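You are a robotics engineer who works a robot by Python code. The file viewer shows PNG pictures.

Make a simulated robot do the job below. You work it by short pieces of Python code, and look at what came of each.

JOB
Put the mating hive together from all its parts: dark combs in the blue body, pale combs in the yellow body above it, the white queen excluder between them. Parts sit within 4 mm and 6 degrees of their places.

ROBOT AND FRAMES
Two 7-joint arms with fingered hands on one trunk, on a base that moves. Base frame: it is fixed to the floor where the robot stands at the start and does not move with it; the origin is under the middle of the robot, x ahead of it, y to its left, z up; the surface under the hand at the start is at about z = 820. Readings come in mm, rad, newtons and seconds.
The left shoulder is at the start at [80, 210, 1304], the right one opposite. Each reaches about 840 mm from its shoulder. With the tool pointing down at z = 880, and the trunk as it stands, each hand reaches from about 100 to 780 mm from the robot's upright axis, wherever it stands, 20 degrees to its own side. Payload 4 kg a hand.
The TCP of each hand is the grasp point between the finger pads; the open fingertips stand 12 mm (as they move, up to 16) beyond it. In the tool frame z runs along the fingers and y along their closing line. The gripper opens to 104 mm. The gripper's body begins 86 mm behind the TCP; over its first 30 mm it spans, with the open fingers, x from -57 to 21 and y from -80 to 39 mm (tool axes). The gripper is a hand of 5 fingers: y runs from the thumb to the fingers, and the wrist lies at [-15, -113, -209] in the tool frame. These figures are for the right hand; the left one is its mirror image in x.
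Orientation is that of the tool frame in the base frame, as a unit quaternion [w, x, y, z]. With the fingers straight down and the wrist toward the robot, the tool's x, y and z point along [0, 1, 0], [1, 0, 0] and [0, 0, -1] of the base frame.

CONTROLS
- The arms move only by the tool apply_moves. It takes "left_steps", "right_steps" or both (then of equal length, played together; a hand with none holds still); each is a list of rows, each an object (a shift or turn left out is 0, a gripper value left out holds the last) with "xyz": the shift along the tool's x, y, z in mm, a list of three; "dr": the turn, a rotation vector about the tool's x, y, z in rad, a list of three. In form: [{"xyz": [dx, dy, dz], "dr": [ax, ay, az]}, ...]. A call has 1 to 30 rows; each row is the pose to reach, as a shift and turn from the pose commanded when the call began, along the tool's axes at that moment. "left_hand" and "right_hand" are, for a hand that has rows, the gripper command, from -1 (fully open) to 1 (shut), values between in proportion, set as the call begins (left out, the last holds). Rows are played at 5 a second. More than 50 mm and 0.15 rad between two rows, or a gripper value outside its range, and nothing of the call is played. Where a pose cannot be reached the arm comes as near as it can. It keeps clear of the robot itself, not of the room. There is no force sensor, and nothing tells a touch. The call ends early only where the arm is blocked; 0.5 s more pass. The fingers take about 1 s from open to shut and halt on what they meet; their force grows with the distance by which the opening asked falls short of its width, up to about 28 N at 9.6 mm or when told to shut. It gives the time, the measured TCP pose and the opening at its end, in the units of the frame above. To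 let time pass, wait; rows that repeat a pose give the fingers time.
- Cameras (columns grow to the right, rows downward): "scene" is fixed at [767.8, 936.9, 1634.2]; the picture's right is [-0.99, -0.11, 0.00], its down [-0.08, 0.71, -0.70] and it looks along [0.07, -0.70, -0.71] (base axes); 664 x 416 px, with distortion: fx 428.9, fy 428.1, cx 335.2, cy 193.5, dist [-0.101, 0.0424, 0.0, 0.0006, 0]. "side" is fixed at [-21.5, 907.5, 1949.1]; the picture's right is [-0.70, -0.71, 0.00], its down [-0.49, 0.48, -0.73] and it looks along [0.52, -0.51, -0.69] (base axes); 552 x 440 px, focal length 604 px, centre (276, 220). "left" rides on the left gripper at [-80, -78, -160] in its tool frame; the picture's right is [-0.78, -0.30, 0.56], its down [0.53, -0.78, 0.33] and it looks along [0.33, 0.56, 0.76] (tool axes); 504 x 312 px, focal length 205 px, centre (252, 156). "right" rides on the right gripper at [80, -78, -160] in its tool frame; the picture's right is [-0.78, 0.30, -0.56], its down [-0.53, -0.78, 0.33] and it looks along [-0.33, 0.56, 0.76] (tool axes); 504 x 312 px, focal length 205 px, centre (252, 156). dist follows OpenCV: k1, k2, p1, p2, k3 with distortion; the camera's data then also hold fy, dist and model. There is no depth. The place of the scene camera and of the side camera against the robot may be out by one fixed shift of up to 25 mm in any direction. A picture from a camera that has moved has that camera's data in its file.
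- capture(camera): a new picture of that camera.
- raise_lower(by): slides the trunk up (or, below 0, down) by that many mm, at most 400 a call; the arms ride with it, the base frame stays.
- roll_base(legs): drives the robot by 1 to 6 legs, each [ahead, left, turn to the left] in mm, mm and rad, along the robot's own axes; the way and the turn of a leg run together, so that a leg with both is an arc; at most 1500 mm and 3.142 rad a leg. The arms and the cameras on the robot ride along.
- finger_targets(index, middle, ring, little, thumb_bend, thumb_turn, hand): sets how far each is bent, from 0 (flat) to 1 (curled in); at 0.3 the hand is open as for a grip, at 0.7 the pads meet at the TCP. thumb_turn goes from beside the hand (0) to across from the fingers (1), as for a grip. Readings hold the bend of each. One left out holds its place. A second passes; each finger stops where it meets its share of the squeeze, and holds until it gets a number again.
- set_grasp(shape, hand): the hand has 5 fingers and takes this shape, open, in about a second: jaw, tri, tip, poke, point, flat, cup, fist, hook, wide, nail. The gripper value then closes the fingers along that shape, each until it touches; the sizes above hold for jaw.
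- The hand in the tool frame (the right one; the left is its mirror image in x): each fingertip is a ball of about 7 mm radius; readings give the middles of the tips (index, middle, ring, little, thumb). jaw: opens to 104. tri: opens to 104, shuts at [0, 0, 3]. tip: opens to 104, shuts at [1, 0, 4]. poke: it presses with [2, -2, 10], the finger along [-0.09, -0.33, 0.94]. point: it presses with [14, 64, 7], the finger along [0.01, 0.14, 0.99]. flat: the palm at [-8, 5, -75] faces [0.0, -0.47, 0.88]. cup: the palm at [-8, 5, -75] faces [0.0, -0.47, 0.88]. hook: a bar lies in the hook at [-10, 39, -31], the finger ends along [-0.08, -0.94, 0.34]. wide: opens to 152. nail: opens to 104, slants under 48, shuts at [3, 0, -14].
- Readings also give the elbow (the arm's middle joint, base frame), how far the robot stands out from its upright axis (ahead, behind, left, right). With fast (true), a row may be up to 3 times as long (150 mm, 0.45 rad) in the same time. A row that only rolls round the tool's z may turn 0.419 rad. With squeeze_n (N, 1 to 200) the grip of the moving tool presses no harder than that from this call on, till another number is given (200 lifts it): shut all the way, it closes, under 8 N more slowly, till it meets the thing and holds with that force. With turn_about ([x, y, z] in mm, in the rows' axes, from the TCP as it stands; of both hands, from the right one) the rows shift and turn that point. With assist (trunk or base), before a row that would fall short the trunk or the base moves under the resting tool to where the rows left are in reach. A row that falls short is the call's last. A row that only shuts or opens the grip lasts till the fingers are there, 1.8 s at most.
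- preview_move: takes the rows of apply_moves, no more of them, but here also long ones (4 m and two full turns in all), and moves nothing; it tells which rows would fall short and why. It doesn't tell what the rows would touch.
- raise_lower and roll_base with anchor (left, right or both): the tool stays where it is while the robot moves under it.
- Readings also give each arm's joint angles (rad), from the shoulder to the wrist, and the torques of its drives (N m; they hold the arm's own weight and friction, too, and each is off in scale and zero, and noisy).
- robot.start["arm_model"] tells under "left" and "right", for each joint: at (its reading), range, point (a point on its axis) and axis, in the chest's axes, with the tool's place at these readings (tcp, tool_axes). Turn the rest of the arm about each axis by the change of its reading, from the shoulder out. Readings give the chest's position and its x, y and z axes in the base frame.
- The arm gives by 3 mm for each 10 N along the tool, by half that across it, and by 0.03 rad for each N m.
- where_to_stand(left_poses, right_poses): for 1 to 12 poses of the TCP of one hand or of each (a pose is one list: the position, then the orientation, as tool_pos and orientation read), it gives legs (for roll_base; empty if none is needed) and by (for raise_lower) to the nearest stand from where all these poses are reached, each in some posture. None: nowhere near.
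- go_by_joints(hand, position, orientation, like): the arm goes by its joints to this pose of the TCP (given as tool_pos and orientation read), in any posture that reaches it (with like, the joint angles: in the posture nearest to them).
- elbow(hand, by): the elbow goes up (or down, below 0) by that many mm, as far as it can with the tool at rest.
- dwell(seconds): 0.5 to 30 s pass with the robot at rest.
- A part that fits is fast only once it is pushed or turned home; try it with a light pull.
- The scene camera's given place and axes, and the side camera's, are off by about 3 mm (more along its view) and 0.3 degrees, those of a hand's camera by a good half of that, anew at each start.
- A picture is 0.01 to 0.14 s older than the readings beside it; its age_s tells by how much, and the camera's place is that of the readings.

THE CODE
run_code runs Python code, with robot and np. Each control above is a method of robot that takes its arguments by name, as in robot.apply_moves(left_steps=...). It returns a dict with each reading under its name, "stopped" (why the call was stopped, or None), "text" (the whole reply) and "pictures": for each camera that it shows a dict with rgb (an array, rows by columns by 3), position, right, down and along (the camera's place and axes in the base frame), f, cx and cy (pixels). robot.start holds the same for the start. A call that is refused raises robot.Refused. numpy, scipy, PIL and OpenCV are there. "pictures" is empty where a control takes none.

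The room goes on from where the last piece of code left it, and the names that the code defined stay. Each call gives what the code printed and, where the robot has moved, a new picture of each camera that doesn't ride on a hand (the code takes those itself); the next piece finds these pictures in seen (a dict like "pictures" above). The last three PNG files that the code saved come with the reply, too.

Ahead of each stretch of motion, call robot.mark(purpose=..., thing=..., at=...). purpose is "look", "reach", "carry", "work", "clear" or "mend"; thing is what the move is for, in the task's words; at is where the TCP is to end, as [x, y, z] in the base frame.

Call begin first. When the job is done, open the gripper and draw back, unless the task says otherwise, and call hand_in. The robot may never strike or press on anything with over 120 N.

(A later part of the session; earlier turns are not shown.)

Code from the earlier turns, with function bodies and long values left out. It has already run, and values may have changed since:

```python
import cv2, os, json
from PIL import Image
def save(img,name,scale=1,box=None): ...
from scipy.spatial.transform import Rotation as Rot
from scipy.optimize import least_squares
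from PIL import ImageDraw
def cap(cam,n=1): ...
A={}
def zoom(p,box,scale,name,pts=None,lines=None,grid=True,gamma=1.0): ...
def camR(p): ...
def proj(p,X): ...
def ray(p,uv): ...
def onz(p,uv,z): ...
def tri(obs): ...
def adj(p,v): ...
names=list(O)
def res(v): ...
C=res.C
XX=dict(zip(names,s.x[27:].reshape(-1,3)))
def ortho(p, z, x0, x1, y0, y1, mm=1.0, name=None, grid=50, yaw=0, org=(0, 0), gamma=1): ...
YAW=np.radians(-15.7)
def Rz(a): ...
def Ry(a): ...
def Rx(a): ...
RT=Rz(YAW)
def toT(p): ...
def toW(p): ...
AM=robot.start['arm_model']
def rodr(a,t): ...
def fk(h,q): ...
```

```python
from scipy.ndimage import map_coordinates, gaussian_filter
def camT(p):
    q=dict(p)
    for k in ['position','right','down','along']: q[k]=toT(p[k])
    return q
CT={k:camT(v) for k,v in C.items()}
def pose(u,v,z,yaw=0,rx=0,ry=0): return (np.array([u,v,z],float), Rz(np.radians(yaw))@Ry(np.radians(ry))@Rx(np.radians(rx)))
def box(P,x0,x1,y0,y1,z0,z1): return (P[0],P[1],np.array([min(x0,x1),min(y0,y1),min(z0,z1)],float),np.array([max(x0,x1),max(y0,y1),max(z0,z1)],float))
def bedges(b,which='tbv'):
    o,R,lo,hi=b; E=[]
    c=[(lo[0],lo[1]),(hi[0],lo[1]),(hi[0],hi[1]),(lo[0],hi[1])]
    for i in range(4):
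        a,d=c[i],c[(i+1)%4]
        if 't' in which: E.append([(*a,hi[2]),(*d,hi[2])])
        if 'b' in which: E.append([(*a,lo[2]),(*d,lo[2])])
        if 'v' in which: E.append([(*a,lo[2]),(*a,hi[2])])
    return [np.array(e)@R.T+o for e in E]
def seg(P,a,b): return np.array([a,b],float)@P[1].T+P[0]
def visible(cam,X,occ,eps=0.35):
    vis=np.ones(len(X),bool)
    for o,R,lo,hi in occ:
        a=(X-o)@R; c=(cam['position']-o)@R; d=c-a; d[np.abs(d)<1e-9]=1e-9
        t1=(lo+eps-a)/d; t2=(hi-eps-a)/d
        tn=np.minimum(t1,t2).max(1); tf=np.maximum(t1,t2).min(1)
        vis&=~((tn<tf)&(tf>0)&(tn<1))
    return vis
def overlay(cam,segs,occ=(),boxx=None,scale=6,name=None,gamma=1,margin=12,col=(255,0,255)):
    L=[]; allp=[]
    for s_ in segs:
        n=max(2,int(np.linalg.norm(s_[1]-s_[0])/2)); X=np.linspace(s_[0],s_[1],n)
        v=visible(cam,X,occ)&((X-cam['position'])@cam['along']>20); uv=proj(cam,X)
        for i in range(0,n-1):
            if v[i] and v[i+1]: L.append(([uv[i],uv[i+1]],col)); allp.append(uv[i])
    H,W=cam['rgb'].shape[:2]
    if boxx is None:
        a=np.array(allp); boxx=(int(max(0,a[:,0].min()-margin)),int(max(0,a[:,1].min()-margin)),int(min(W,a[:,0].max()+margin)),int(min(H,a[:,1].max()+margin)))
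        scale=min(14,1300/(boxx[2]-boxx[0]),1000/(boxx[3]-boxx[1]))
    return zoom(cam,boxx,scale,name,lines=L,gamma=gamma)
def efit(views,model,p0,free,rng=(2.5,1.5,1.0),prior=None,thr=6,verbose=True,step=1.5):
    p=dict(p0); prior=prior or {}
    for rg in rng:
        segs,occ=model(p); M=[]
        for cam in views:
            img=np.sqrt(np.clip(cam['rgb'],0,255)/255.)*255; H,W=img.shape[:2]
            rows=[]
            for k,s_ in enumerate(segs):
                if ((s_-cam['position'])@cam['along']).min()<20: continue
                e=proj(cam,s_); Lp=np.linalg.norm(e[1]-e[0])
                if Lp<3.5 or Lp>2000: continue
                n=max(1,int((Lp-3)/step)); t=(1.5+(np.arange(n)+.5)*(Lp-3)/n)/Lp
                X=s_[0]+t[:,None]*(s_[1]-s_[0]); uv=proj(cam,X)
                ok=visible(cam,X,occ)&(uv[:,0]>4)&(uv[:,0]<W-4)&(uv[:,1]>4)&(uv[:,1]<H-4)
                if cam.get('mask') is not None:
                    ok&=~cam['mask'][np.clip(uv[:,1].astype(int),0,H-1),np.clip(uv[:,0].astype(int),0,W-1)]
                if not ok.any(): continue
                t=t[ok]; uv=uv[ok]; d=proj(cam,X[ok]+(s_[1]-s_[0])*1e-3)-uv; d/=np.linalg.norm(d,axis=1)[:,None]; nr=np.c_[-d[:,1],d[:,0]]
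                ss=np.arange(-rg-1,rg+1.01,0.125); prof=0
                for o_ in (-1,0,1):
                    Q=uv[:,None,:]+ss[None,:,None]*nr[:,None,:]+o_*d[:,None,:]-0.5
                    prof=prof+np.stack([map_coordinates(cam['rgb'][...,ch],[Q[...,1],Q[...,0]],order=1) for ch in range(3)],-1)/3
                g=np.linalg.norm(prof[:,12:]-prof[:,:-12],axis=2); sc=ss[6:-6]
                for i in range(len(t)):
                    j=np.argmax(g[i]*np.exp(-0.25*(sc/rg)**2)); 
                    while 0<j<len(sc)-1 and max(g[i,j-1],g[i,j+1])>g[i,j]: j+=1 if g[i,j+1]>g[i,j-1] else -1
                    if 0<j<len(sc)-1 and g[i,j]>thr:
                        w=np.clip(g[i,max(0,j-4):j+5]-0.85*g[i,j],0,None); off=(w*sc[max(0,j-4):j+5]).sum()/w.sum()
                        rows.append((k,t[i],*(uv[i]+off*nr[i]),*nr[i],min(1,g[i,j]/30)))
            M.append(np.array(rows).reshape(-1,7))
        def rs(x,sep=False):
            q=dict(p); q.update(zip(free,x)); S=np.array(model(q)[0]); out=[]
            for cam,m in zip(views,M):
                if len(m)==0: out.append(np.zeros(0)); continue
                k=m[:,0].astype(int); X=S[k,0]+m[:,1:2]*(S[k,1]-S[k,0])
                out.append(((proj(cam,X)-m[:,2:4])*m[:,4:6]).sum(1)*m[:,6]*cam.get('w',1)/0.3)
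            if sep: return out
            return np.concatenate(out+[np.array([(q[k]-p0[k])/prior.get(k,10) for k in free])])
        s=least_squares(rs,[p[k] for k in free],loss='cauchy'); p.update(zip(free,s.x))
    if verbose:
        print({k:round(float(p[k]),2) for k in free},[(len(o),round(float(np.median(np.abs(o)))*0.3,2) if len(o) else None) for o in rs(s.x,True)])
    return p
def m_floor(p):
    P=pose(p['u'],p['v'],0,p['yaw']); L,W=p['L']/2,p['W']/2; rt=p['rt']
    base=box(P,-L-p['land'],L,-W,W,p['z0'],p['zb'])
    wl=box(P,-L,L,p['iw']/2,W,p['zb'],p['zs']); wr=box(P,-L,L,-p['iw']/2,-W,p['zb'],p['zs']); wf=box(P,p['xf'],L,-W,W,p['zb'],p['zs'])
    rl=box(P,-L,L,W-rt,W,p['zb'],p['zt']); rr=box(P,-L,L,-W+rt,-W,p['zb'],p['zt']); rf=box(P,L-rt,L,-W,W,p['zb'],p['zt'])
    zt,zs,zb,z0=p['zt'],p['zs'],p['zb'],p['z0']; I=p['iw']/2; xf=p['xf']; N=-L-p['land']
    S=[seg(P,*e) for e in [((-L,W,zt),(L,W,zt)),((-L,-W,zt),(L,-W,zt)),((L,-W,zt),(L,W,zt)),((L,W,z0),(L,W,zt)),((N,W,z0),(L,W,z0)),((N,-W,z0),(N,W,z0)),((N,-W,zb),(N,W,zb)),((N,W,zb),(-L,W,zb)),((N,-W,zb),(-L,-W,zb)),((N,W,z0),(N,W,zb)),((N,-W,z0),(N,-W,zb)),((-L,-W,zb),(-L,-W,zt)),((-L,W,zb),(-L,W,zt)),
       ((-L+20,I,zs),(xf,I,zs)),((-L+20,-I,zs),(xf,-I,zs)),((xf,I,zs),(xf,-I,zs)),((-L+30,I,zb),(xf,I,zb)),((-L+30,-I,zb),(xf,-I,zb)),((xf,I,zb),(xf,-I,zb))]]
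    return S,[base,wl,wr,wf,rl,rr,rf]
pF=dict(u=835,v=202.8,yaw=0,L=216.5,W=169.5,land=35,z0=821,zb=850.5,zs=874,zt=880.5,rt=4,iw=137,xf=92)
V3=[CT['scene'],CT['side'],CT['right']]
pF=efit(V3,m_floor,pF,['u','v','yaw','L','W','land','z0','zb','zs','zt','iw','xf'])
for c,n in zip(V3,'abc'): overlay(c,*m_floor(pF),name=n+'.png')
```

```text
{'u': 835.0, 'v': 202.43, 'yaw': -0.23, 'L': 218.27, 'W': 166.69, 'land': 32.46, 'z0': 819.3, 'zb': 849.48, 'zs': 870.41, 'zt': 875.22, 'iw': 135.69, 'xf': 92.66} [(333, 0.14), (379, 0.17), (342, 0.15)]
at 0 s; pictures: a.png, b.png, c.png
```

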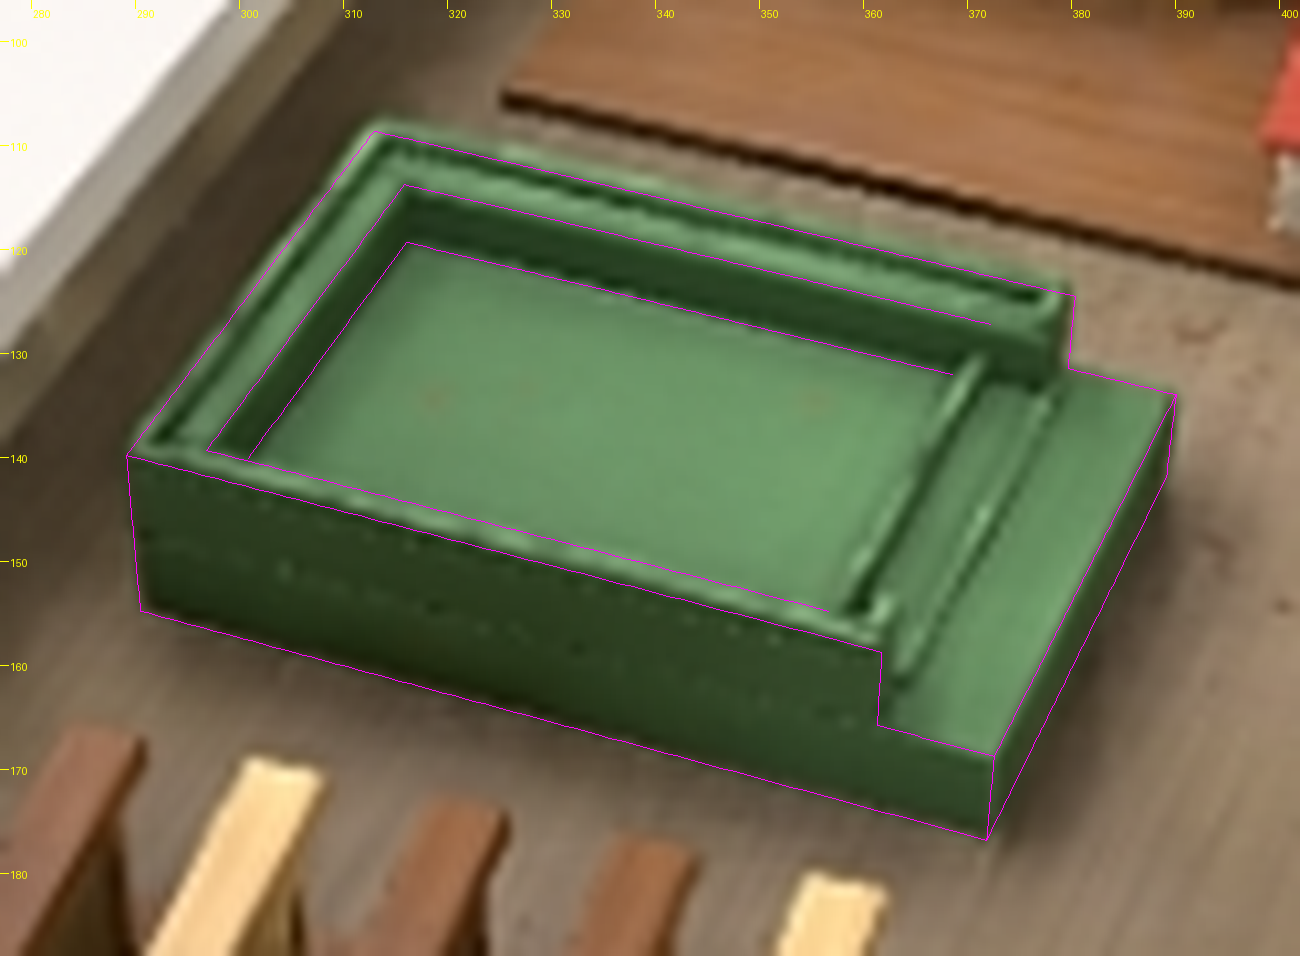

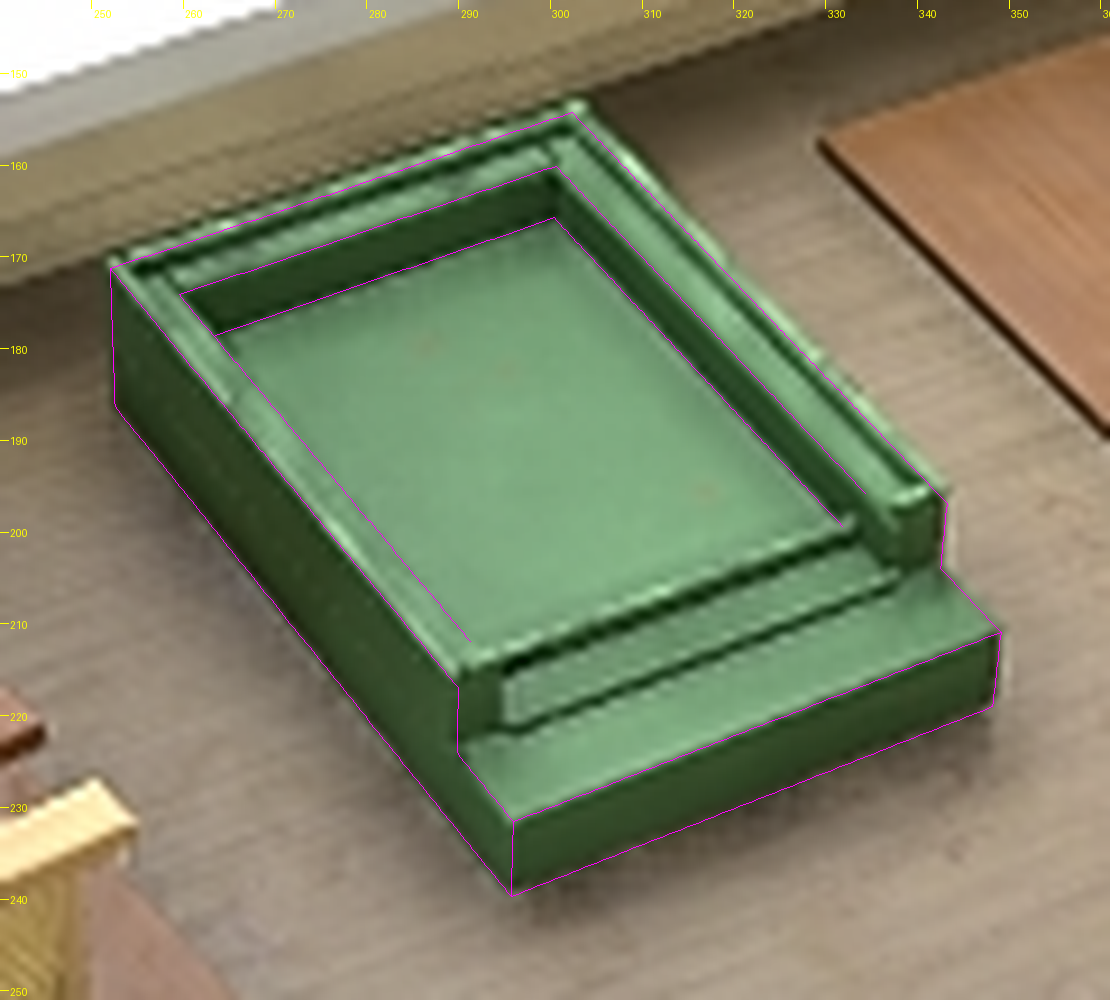

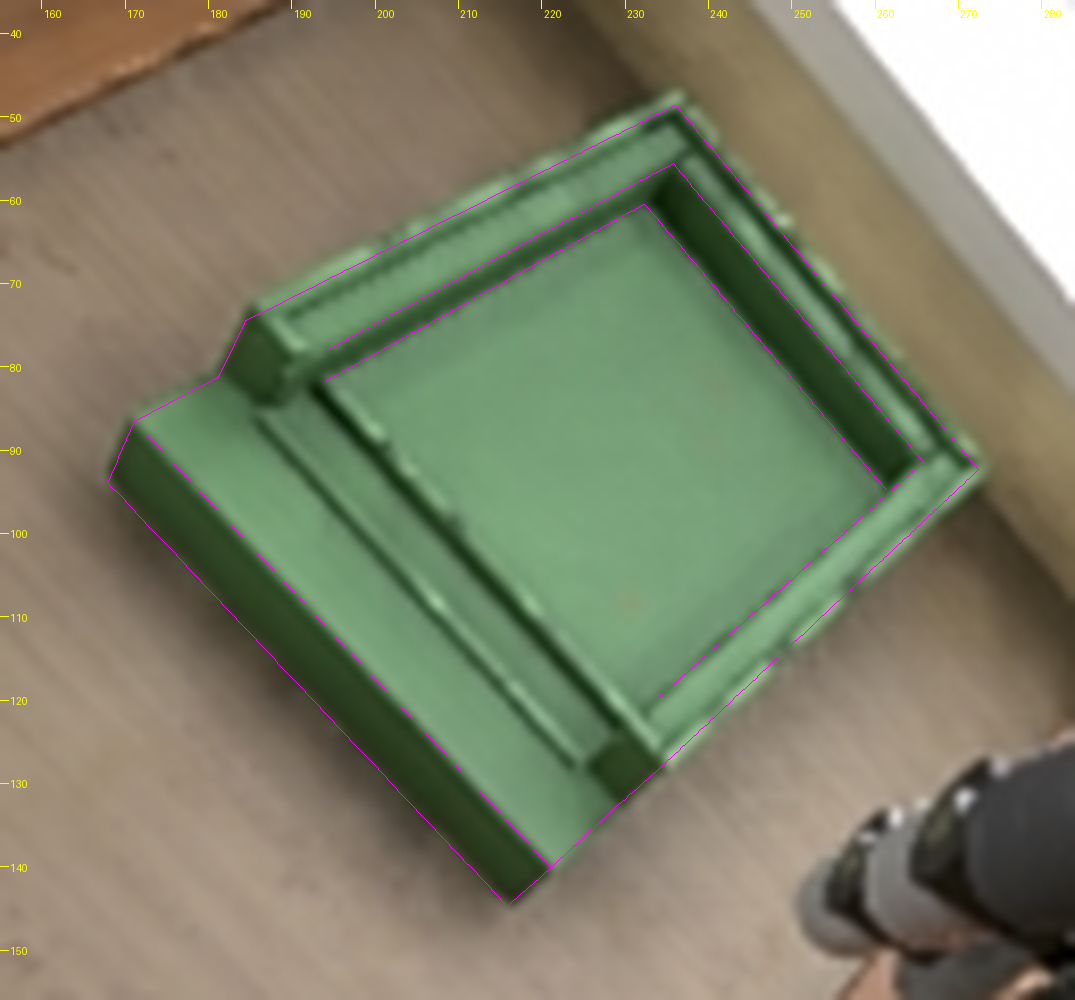

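```python
class Seg(np.ndarray): pass
def fseg(P,a,b,n=None):
    s_=seg(P,a,b).view(Seg); s_.n=None if n is None else P[1]@np.array(n,float); return s_
_visible=visible
def visible(cam,X,occ,eps=0.35,s_=None):
    v=_visible(cam,X,occ,eps)
    n=getattr(s_,'n',None)
    if n is not None:
        d=cam['position']-X; v&=(d@n)/np.linalg.norm(d,axis=1)>0.2
    return v
import inspect
def overlay(cam,segs,occ=(),boxx=None,scale=6,name=None,gamma=1,margin=12,col=(255,0,255),maxw=1300,maxh=1000):
    L=[]; allp=[]; H,W=cam['rgb'].shape[:2]
    for s_ in segs:
        a=np.asarray(s_); n=max(2,int(np.linalg.norm(a[1]-a[0])/2)); X=np.linspace(a[0],a[1],n)
        v=visible(cam,X,occ,s_=s_)&((X-cam['position'])@cam['along']>20); uv=proj(cam,X)
        v&=(uv[:,0]>-20)&(uv[:,0]<W+20)&(uv[:,1]>-20)&(uv[:,1]<H+20)
        for i in range(0,n-1):
            if v[i] and v[i+1]: L.append(([uv[i],uv[i+1]],col)); allp.append(uv[i])
    if boxx is None:
        if not allp: boxx=(0,0,W,H)
        else:
            a=np.array(allp); boxx=(int(max(0,a[:,0].min()-margin)),int(max(0,a[:,1].min()-margin)),int(min(W,a[:,0].max()+margin)),int(min(H,a[:,1].max()+margin)))
        scale=min(14,maxw/(boxx[2]-boxx[0]),maxh/(boxx[3]-boxx[1]))
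    return zoom(cam,boxx,scale,name,lines=L,gamma=gamma)
def emeasure(cam,segs,occ,rg,thr=6,step=1.5):
    H,W=cam['rgb'].shape[:2]; rows=[]
    for k,S_ in enumerate(segs):
        s_=np.asarray(S_)
        if ((s_-cam['position'])@cam['along']).min()<20: continue
        e=proj(cam,s_); Lp=np.linalg.norm(e[1]-e[0])
        if Lp<3.5 or Lp>2000: continue
        n=max(1,int((Lp-3)/step)); t=(1.5+(np.arange(n)+.5)*(Lp-3)/n)/Lp
        X=s_[0]+t[:,None]*(s_[1]-s_[0]); uv=proj(cam,X)
        ok=visible(cam,X,occ,s_=S_)&(uv[:,0]>4)&(uv[:,0]<W-4)&(uv[:,1]>4)&(uv[:,1]<H-4)
        if cam.get('mask') is not None:
            ok&=~cam['mask'][np.clip(uv[:,1].astype(int),0,H-1),np.clip(uv[:,0].astype(int),0,W-1)]
        if not ok.any(): continue
        t=t[ok]; uv=uv[ok]; d=proj(cam,X[ok]+(s_[1]-s_[0])*1e-3)-uv; d/=np.linalg.norm(d,axis=1)[:,None]; nr=np.c_[-d[:,1],d[:,0]]
        ss=np.arange(-rg-1,rg+1.01,0.125); prof=0
        for o_ in (-1,0,1):
            Q=uv[:,None,:]+ss[None,:,None]*nr[:,None,:]+o_*d[:,None,:]-0.5
            prof=prof+np.stack([map_coordinates(cam['rgb'][...,ch].astype(float),[Q[...,1],Q[...,0]],order=1) for ch in range(3)],-1)/3
        g=np.linalg.norm(prof[:,10:]-prof[:,:-10],axis=2); sc=ss[5:-5]
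        for i in range(len(t)):
            j=np.argmax(g[i]*np.exp(-0.5*(sc/rg)**2))
            while 0<j<len(sc)-1 and max(g[i,j-1],g[i,j+1])>g[i,j]: j+=1 if g[i,j+1]>g[i,j-1] else -1
            if 0<j<len(sc)-1 and g[i,j]>thr:
                w=np.clip(g[i,max(0,j-4):j+5]-0.85*g[i,j],0,None); off=(w*sc[max(0,j-4):j+5]).sum()/w.sum()
                rows.append((k,t[i],*(uv[i]+off*nr[i]),*nr[i],min(1,g[i,j]/30)))
    return np.array(rows).reshape(-1,7)
def efit(views,model,p0,free,rng=(2.0,1.25,1.0),prior=None,thr=6,verbose=True,step=1.5):
    p=dict(p0); prior=prior or {}
    for rg in rng:
        segs,occ=model(p); M=[emeasure(cam,segs,occ,rg,thr,step) for cam in views]
        def rs(x,sep=False):
            q=dict(p); q.update(zip(free,x)); S=np.array([np.asarray(a) for a in model(q)[0]]); out=[]
            for cam,m in zip(views,M):
                if len(m)==0: out.append(np.zeros(0)); continue
                k=m[:,0].astype(int); X=S[k,0]+m[:,1:2]*(S[k,1]-S[k,0])
                out.append(((proj(cam,X)-m[:,2:4])*m[:,4:6]).sum(1)*m[:,6]*cam.get('w',1)/0.3)
            if sep: return out
            return np.concatenate(out+[np.array([(q[k]-p0[k])/prior.get(k,10) for k in free])])
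        s=least_squares(rs,[p[k] for k in free],loss='cauchy'); p.update(zip(free,[float(x) for x in s.x]))
    if verbose:
        print({k:round(float(p[k]),2) for k in free},[(len(o),round(float(np.median(np.abs(o)))*0.3,2) if len(o) else None) for o in rs(s.x,True)])
    return p
def m_floor(p):
    P=pose(p['u'],p['v'],p.get('dz',0),p['yaw']); L,W=p['L']/2,p['W']/2; rt=p['rt']
    zt,zs,zb,z0=p['zt'],p['zs'],p['zb'],p['z0']; I=p['iw']/2; xf=p['xf']; N=-L-p['land']
    occ=[box(P,N,L,-W,W,z0,zb),box(P,-L,L,I,W,zb,zs),box(P,-L,L,-I,-W,zb,zs),box(P,xf,L,-W,W,zb,zs),
         box(P,-L,L,W-rt,W,zb,zt),box(P,-L,L,-W+rt,-W,zb,zt),box(P,L-rt,L,-W,W,zb,zt),box(P,p['r1'],p['r1']+3,-I,I,zb,p['h1']),box(P,p['r0'],p['r0']+3,-I,I,zb,p['h0'])]
    px,nx,py,ny=(1,0,0),(-1,0,0),(0,1,0),(0,-1,0); w=W-rt; l=L-rt
    E=[((-L,W,zt),(L,W,zt),py),((-L,-W,zt),(L,-W,zt),ny),
       ((-l,-w,zt),(l,-w,zt),py),((-l,-w,zs),(l,-w,zs),py),((-l,w,zt),(l,w,zt),ny),((-l,w,zs),(l,w,zs),ny),((l,-w,zt),(l,w,zt),nx),((l,-w,zs),(l,w,zs),nx),
       ((L,W,z0),(L,W,zt)),((N,W,z0),(L,W,z0)),((N,-W,z0),(N,W,z0)),((N,-W,zb),(N,W,zb)),((N,W,zb),(-L,W,zb)),((N,-W,zb),(-L,-W,zb)),((N,W,z0),(N,W,zb)),((N,-W,z0),(N,-W,zb)),((-L,-W,zb),(-L,-W,zt)),
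       ((-L,W,zb),(-L,I,zb),nx),((-L,-W,zb),(-L,-I,zb),nx),
       ((-L+20,I,zs),(xf,I,zs),ny),((-L+20,-I,zs),(xf,-I,zs),py),((xf,I,zs),(xf,-I,zs),nx),((-L+30,I,zb),(xf,I,zb)),((-L+30,-I,zb),(xf,-I,zb)),((xf,I,zb),(xf,-I,zb)),
       ((p['r1'],-I,zb),(p['r1'],I,zb),nx),((p['r1'],-I,p['h1']),(p['r1'],I,p['h1']),nx),((p['r0'],-I,zb),(p['r0'],I,zb),nx),((p['r0'],-I,p['h0']),(p['r0'],I,p['h0']),nx)]
    return [fseg(P,*e) for e in E],occ
print(toT(onz(C['side'],(310,209.8),849.5)),toT(onz(C['side'],(310,215.5),849.5)),toT(onz(C['right'],(210,103),849.5)),toT(onz(C['right'],(205,107.3),849.5)))
pF.update(zt=878,zs=871,W=169,L=217,rt=4,r1=-85,h1=856,r0=-109,h0=852.5)
pF=efit(V3,m_floor,pF,['u','v','yaw','L','W','land','z0','zb','zs','zt','iw','xf','rt','r1','h1','r0','h0'],rng=(1.25,1,1))
for c,n in zip(V3,'abc'): overlay(c,*m_floor(pF),name=n+'.png')
```

```text
[748.3 210.1 849.5] [728.8 222.  849.5] [747.2 206.4 849.5] [725.7 204.9 849.5]
{'u': 834.97, 'v': 203.0, 'yaw': -0.25, 'L': 216.71, 'W': 169.36, 'land': 34.35, 'z0': 821.45, 'zb': 851.1, 'zs': 871.86, 'zt': 879.06, 'iw': 133.55, 'xf': 91.19, 'rt': 5.2, 'r1': -82.63, 'h1': 851.31, 'r0': -108.84, 'h0': 851.5} [(467, 0.13), (527, 0.12), (497, 0.12)]
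at 0 s; pictures: a.png, b.png, c.png
```

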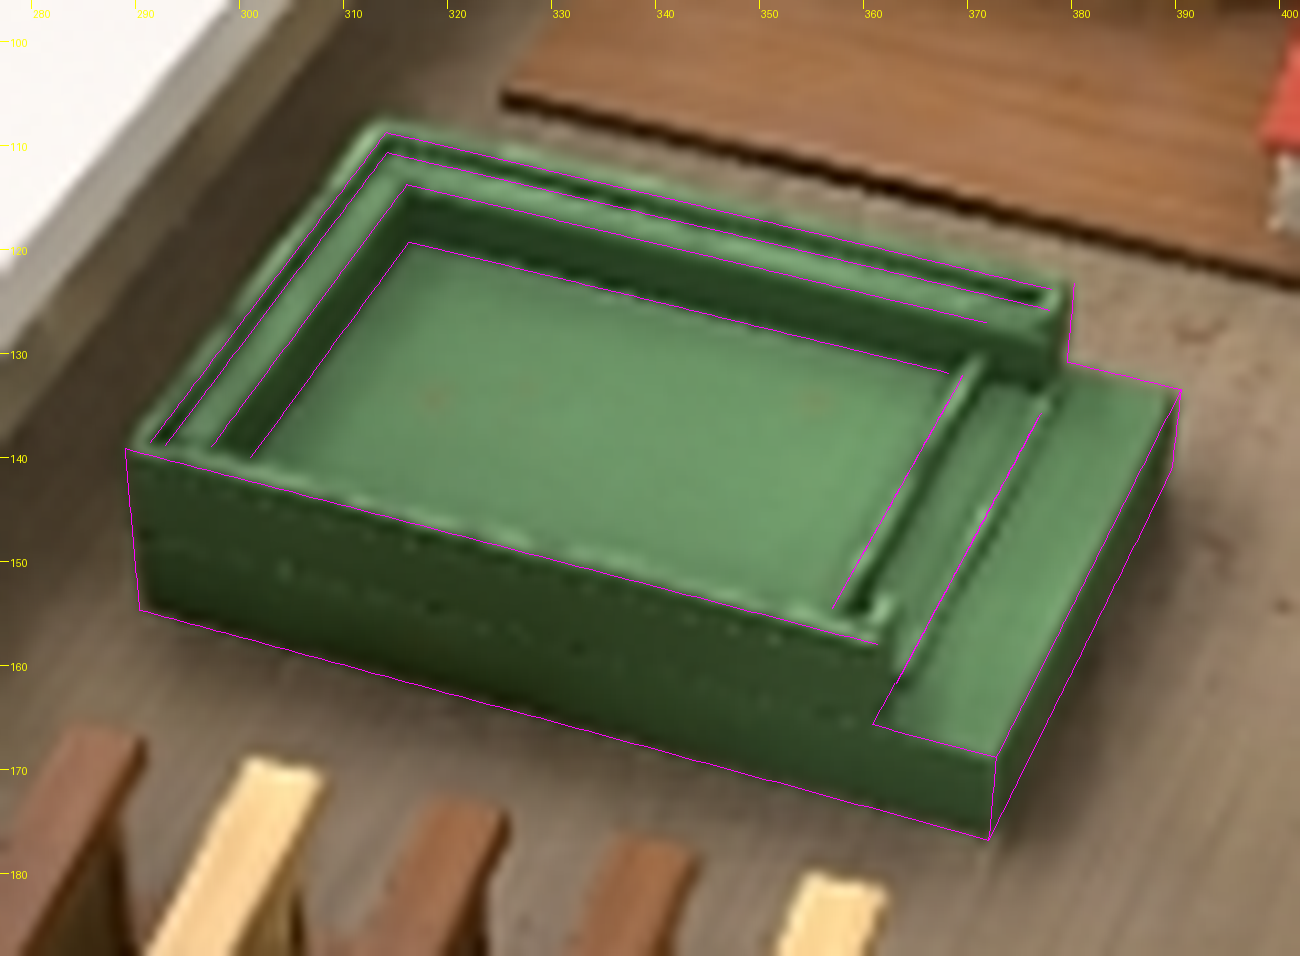

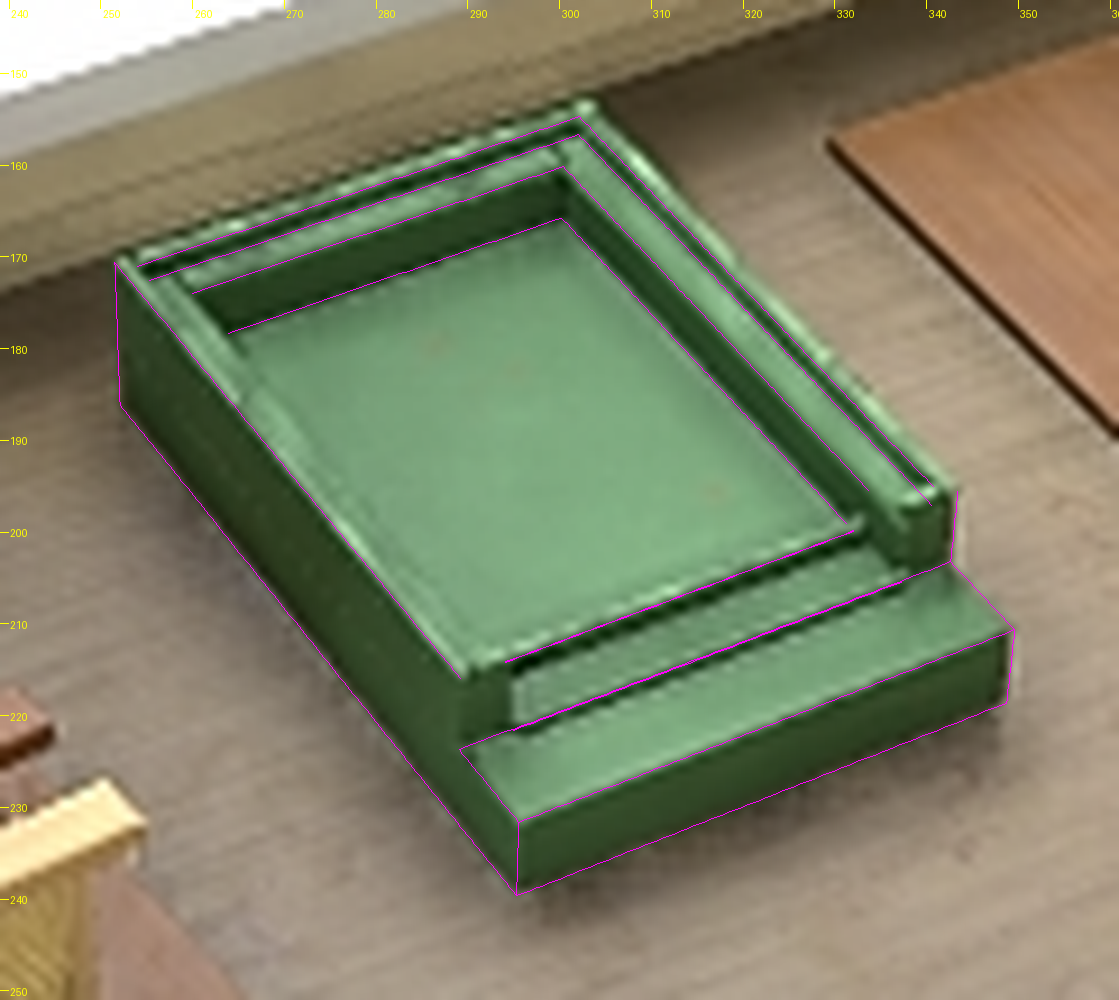

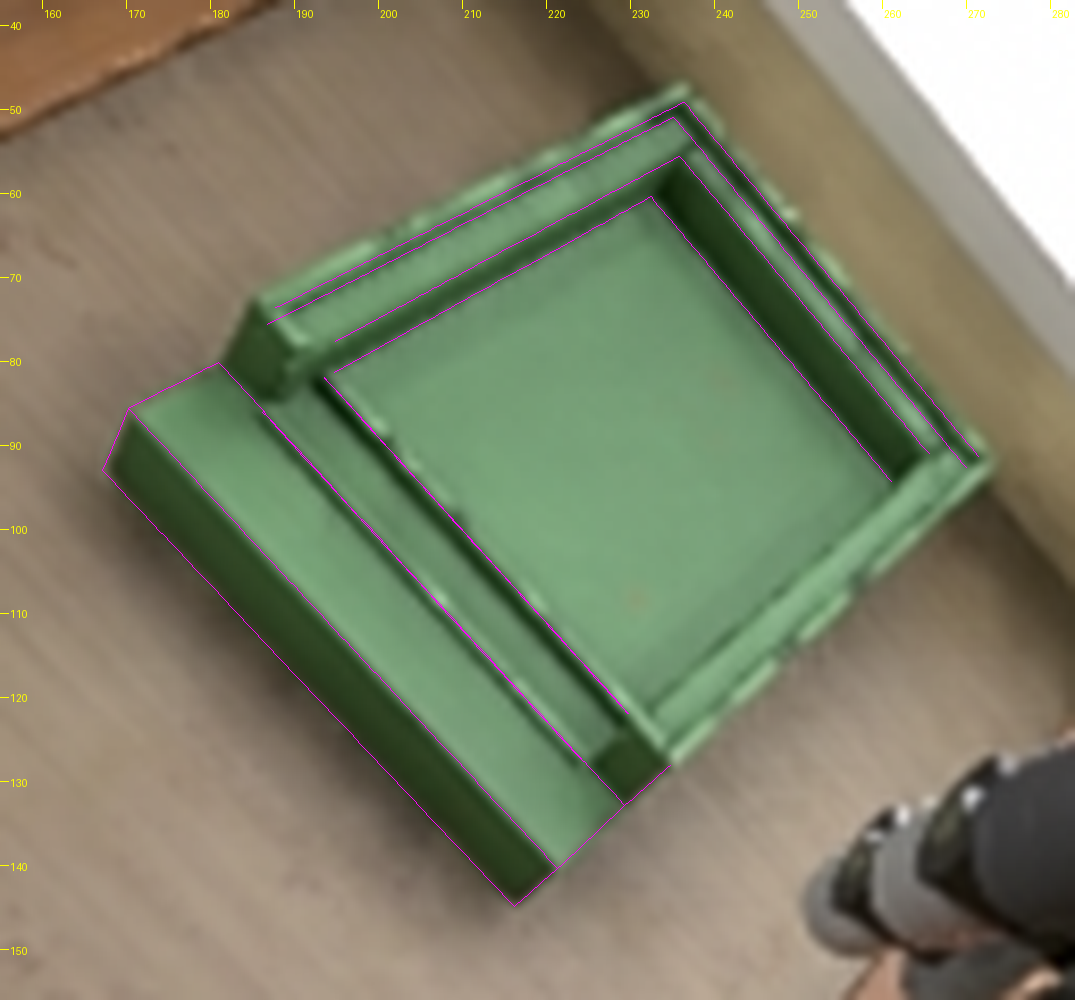

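```python
def m_mesh(p):
    P=pose(p['u'],p['v'],p['z'],p['yaw'],p.get('rx',0),p.get('ry',0))  # long side along local y, z = top of the plate
    b=box(P,-p['W']/2,p['W']/2,-p['L']/2,p['L']/2,-p['t'],0); h=box(P,-p['hw']/2,p['hw']/2,-p['hl']/2,p['hl']/2,0,p['hh'])
    return bedges(b,'t')+bedges(h,'t'),[b,h]
pM=dict(u=583.3,v=496,z=832,yaw=3.7,L=171,W=131,t=3,hw=12,hl=78,hh=14)
V4=[CT[k] for k in ['scene','side','right','left']]
print(toT(tri([(C['scene'],(383.2,250.0)),(C['side'],(226.8,297.0))])),toT(tri([(C['scene'],(395,225.8)),(C['side'],(258.8,286.0)),(C['right'],(56,39))])))
pM=efit(V4,m_mesh,pM,['u','v','z','yaw','L','W','hw','hl','hh'])
def multi(views,model,p,name,**k):
    ims=[overlay(c,*model(p),maxw=680,maxh=520,**k) for c in views]
    n=len(ims); cols=2 if n>1 else 1; rows=(n+1)//2
    out=Image.new('RGB',(680*cols,520*rows))
    for i,im in enumerate(ims): out.paste(im,(680*(i%2),520*(i//2)))
    out.save(name)
multi(V4,m_mesh,pM,'a.png',gamma=0.7)
def m_bar(p):
    P=pose(p['u'],p['v'],p['z'],p['yaw'],p.get('rx',0),p.get('ry',0)); b=box(P,-p['W']/2,p['W']/2,-p['L']/2,p['L']/2,0,p['H'])
    return bedges(b),[b]
pB=dict(u=586,v=710,z=829,yaw=5.2,L=131.5,W=17,H=20)
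pB=efit(V4[:2],m_bar,pB,['u','v','z','yaw','L','W','H'],prior=dict(z=1))
multi(V4[:2],m_bar,pB,'b.png')
def comb_boxes(P,p):
    L,w=p['L']/2,p['W']/2
    return box(P,-w,w,-L,L,-p['T'],0), box(P,-w,w,-p['L2']/2,p['L2']/2,-p['H'],-p['T'])
def m_rack(p):
    S=[];occ=[]
    for r in range(2):
        for i in range(5):
            P0_=pose(p['u%d'%r],p['v%d'%r],p['z'],p['yaw']); o=P0_[0]+P0_[1]@np.array([i*p['pitch']+p.get('du%d%d'%(r,i),0),p.get('dv%d%d'%(r,i),0),0])
            P=(o,Rz(np.radians(p['yaw']+p.get('dy%d%d'%(r,i),0))))
            t,b=comb_boxes(P,p); occ+=[t,b]; S+=bedges(t,'t')
            if i==0: S+=bedges(b,'v')
    return S,occ
pK=dict(u0=688,v0=487,u1=674,v1=688,z=916.5,yaw=4.2,pitch=47,L=153,W=19,T=9,L2=126,H=87)
multi(V4,m_rack,pK,'c.png')
```

```text
[585.4 538.4 846.9] [580.3 456.7 845.4]
{'u': 583.21, 'v': 495.46, 'z': 831.79, 'yaw': 3.71, 'L': 171.68, 'W': 134.47, 'hw': 12.25, 'hl': 77.79, 'hh': 13.3} [(174, 0.14), (181, 0.11), (195, 0.04), (153, 0.1)]
{'u': 586.0, 'v': 710.52, 'z': 829.52, 'yaw': 5.3, 'L': 132.43, 'W': 16.8, 'H': 20.22} [(121, 0.22), (119, 0.05)]
at 0 s; pictures: a.png, b.png, c.png
```

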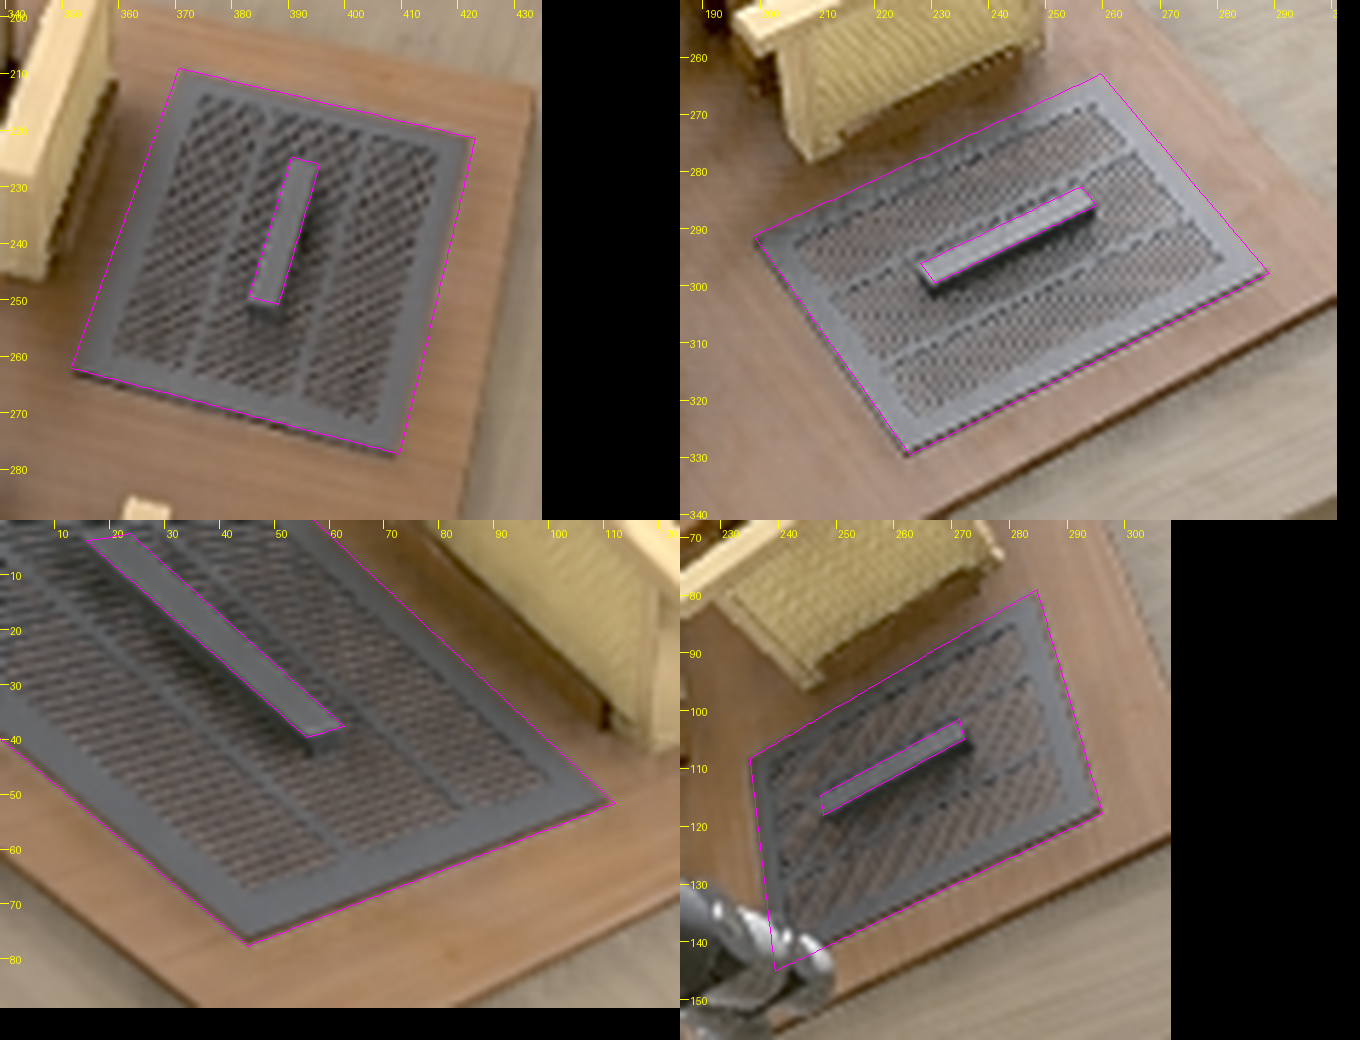

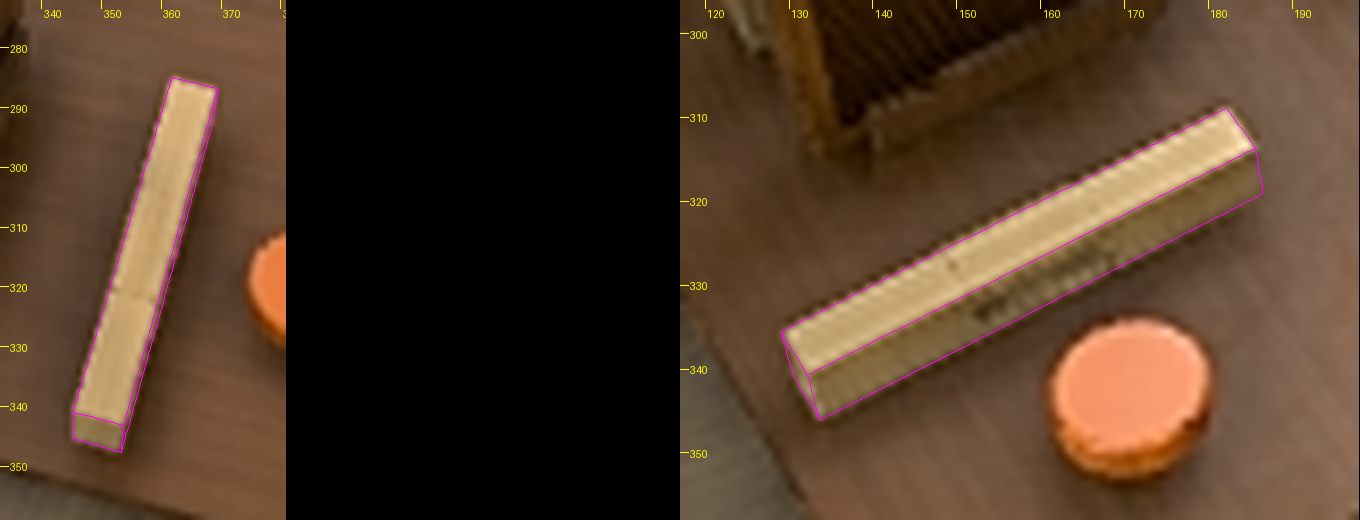

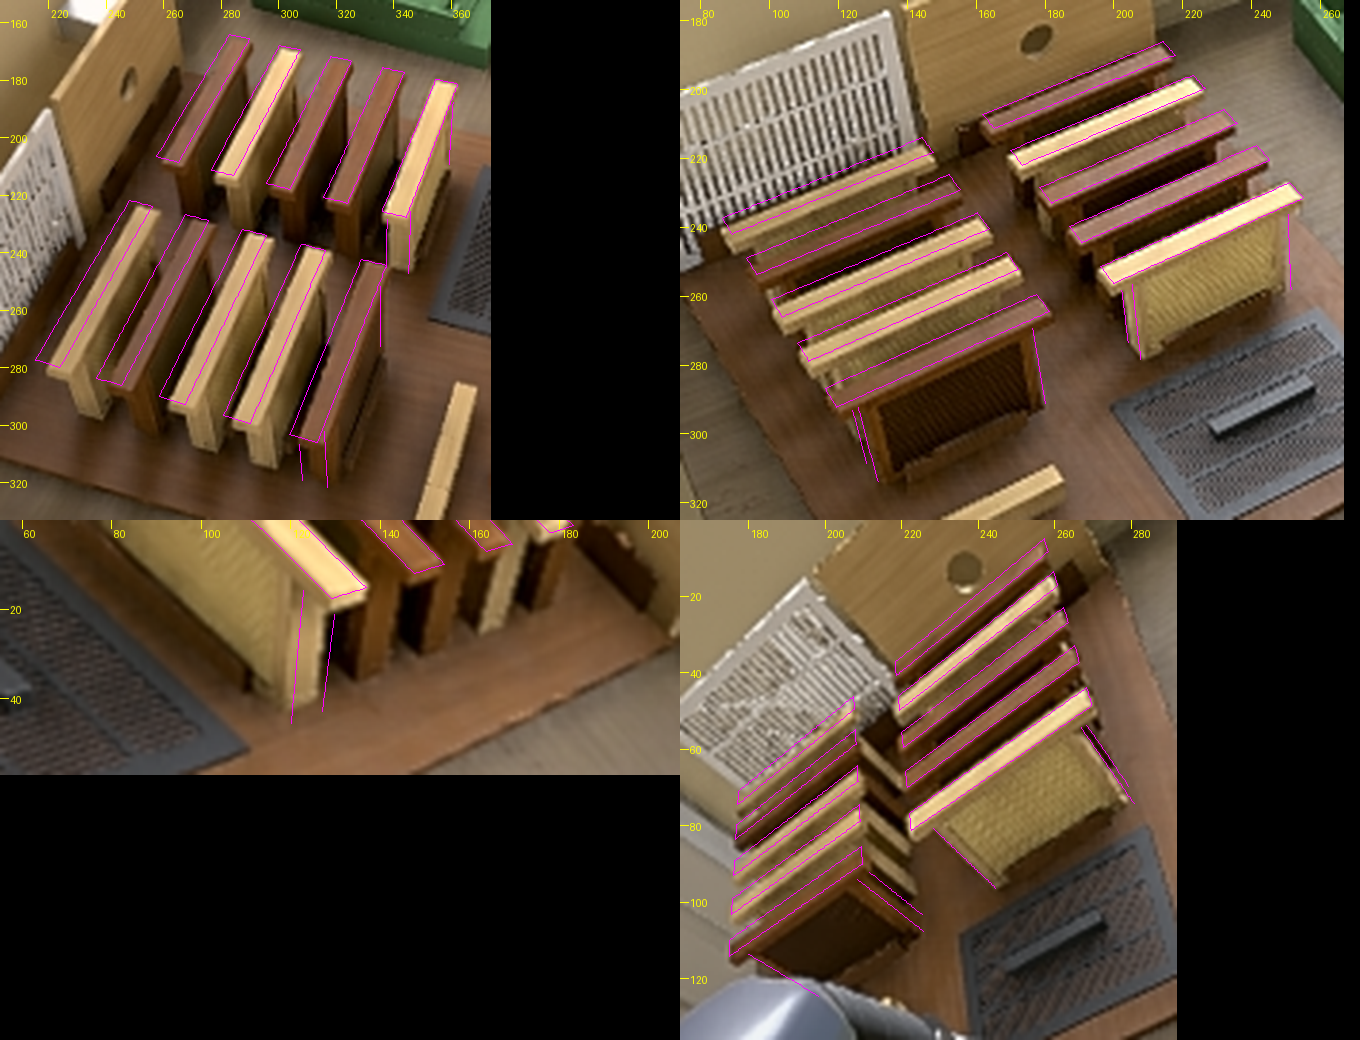

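```python
pK.update(u1=672,v1=688,pitch=46.5,L2=120,z=915.5,z1=0)
def m_rack(p):
    S=[];occ=[]
    for r in range(2):
        for i in range(5):
            P0_=pose(p['u%d'%r],p['v%d'%r],p['z']+r*p.get('z1',0),p['yaw']); o=P0_[0]+P0_[1]@np.array([i*p['pitch']+p.get('du%d%d'%(r,i),0),p.get('dv%d%d'%(r,i),0),0])
            P=(o,Rz(np.radians(p['yaw']+p.get('dy%d%d'%(r,i),0))))
            if (r,i) in p.get('gone',()): continue
            t,b=comb_boxes(P,p); occ+=[t,b]; S+=bedges(t,'t')
            L,w,T,H,l=p['L']/2,p['W']/2,p['T'],p['H'],p['L2']/2
            S+=[fseg(P,(-w,L,-T),(w,L,-T),(0,1,0)),fseg(P,(-w,-L,-T),(w,-L,-T),(0,-1,0)),fseg(P,(-w,l,-T),(-w,L,-T),(-1,0,0)),fseg(P,(-w,-l,-T),(-w,-L,-T),(-1,0,0))]
            S+=[fseg(P,(-w,l,-T),(-w,l,-H)),fseg(P,(-w,-l,-T),(-w,-l,-H)),fseg(P,(w,l,-T),(w,l,-H)),fseg(P,(w,-l,-T),(w,-l,-H)),fseg(P,(-w,l,-H),(w,l,-H)),fseg(P,(-w,-l,-H),(w,-l,-H))]
    return S,occ
pK=efit(V4,m_rack,pK,['u0','v0','u1','v1','z','z1','yaw','pitch','L','W','L2','T','H'],rng=(2,1.5,1,1))
multi(V4,m_rack,pK,'a.png')
def m_plate(p):
    P=pose(p['u'],p['v'],p['z'],p['yaw'],p.get('rx',0),p.get('ry',0)); b=box(P,-p['t']/2,p['t']/2,-p['L']/2,p['L']/2,0,p['H'])
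    L,t,H=p['L']/2,p['t']/2,p['H']
    return bedges(b,'tv')+[fseg(P,(-t,L,0),(-t,L-18,0)),fseg(P,(-t,-L,0),(-t,-L+18,0))],[b]
pE=dict(u=930.5,v=717,z=829,yaw=4.3,L=200,H=155,t=5,ry=0)
pC=dict(u=950.5,v=506,z=829,yaw=4.3,L=200,H=155,t=6,ry=0)
def withocc(m,occ): return lambda p:(m(p)[0],m(p)[1]+occ)
rocc=m_rack(pK)[1]
pE=efit(V4,withocc(m_plate,rocc),pE,['u','v','z','yaw','L','H','t','ry'],prior=dict(z=2,ry=1,t=1))
pC=efit(V4,withocc(m_plate,rocc),pC,['u','v','z','yaw','L','H','t','ry'],prior=dict(z=2,ry=1,t=1))
multi(V4,lambda p:(m_plate(pE)[0]+m_plate(pC)[0],m_plate(pE)[1]+m_plate(pC)[1]+rocc),0,'b.png')
def m_body0(p):
    P=pose(p['u'],p['v'],p['z'],p['yaw'],p.get('rx',0),p.get('ry',0)); b=box(P,-p['L']/2,p['L']/2,-p['W']/2,p['W']/2,-p['H'],0)
    return bedges(b),[b]
pY=dict(u=831,v=-209,z=950,yaw=90.5,L=217,W=170,H=114)
pBl=dict(u=622,v=-283,z=952,yaw=0.5,L=217,W=170,H=114)
def m_roof(p):
    P=pose(p['u'],p['v'],p['z'],p['yaw'],p.get('rx',0),p.get('ry',0)) # z = bottom of the skirt
    sk=box(P,-p['L']/2,p['L']/2,-p['W']/2,p['W']/2,0,p['hs']); rd=box(P,-p['rl']/2,p['rl']/2,-p['rw']/2,p['rw']/2,p['hr']-p['rh'],p['hr'])
    l,w,h=p['eL']/2,p['eW']/2,p['he']
    S=bedges(rd,'t')+[seg(P,(-l,w,h),(l,w,h)),seg(P,(-l,-w,h),(l,-w,h))]+[seg(P,(a*l,b*w,h),(a*l,b*12,p['hp'])) for a in(1,-1) for b in (1,-1)]+bedges(sk,'b')
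    return S,[sk,rd]
pR=dict(u=576,v=-88,z=829,yaw=0.5,L=228,W=180,hs=36,rl=235,rw=16,hr=97,rh=20,eL=247,eW=202,he=39,hp=76)
multi(V3,lambda p:(m_body0(pY)[0]+m_body0(pBl)[0]+m_roof(pR)[0],m_body0(pY)[1]+m_body0(pBl)[1]+m_roof(pR)[1]),0,'c.png')
```

```text
{'u0': 687.17, 'v0': 488.74, 'u1': 669.51, 'v1': 687.64, 'z': 916.98, 'z1': -0.64, 'yaw': 5.15, 'pitch': 45.89, 'L': 153.92, 'W': 18.93, 'L2': 119.89, 'T': 9.37, 'H': 86.57} [(1128, 0.14), (1049, 0.09), (191, 0.26), (815, 0.15)]
{'u': 932.88, 'v': 717.31, 'z': 825.41, 'yaw': 5.13, 'L': 204.37, 'H': 160.3, 't': 0.07, 'ry': 0.46} [(204, 0.09), (218, 0.09), (0, None), (148, 0.17)]
{'u': 952.05, 'v': 506.15, 'z': 828.03, 'yaw': 5.03, 'L': 203.63, 'H': 156.54, 't': 7.45, 'ry': -0.26} [(165, 0.11), (157, 0.14), (38, 0.34), (51, 0.17)]
at 0 s; pictures: a.png, b.png, c.png
```

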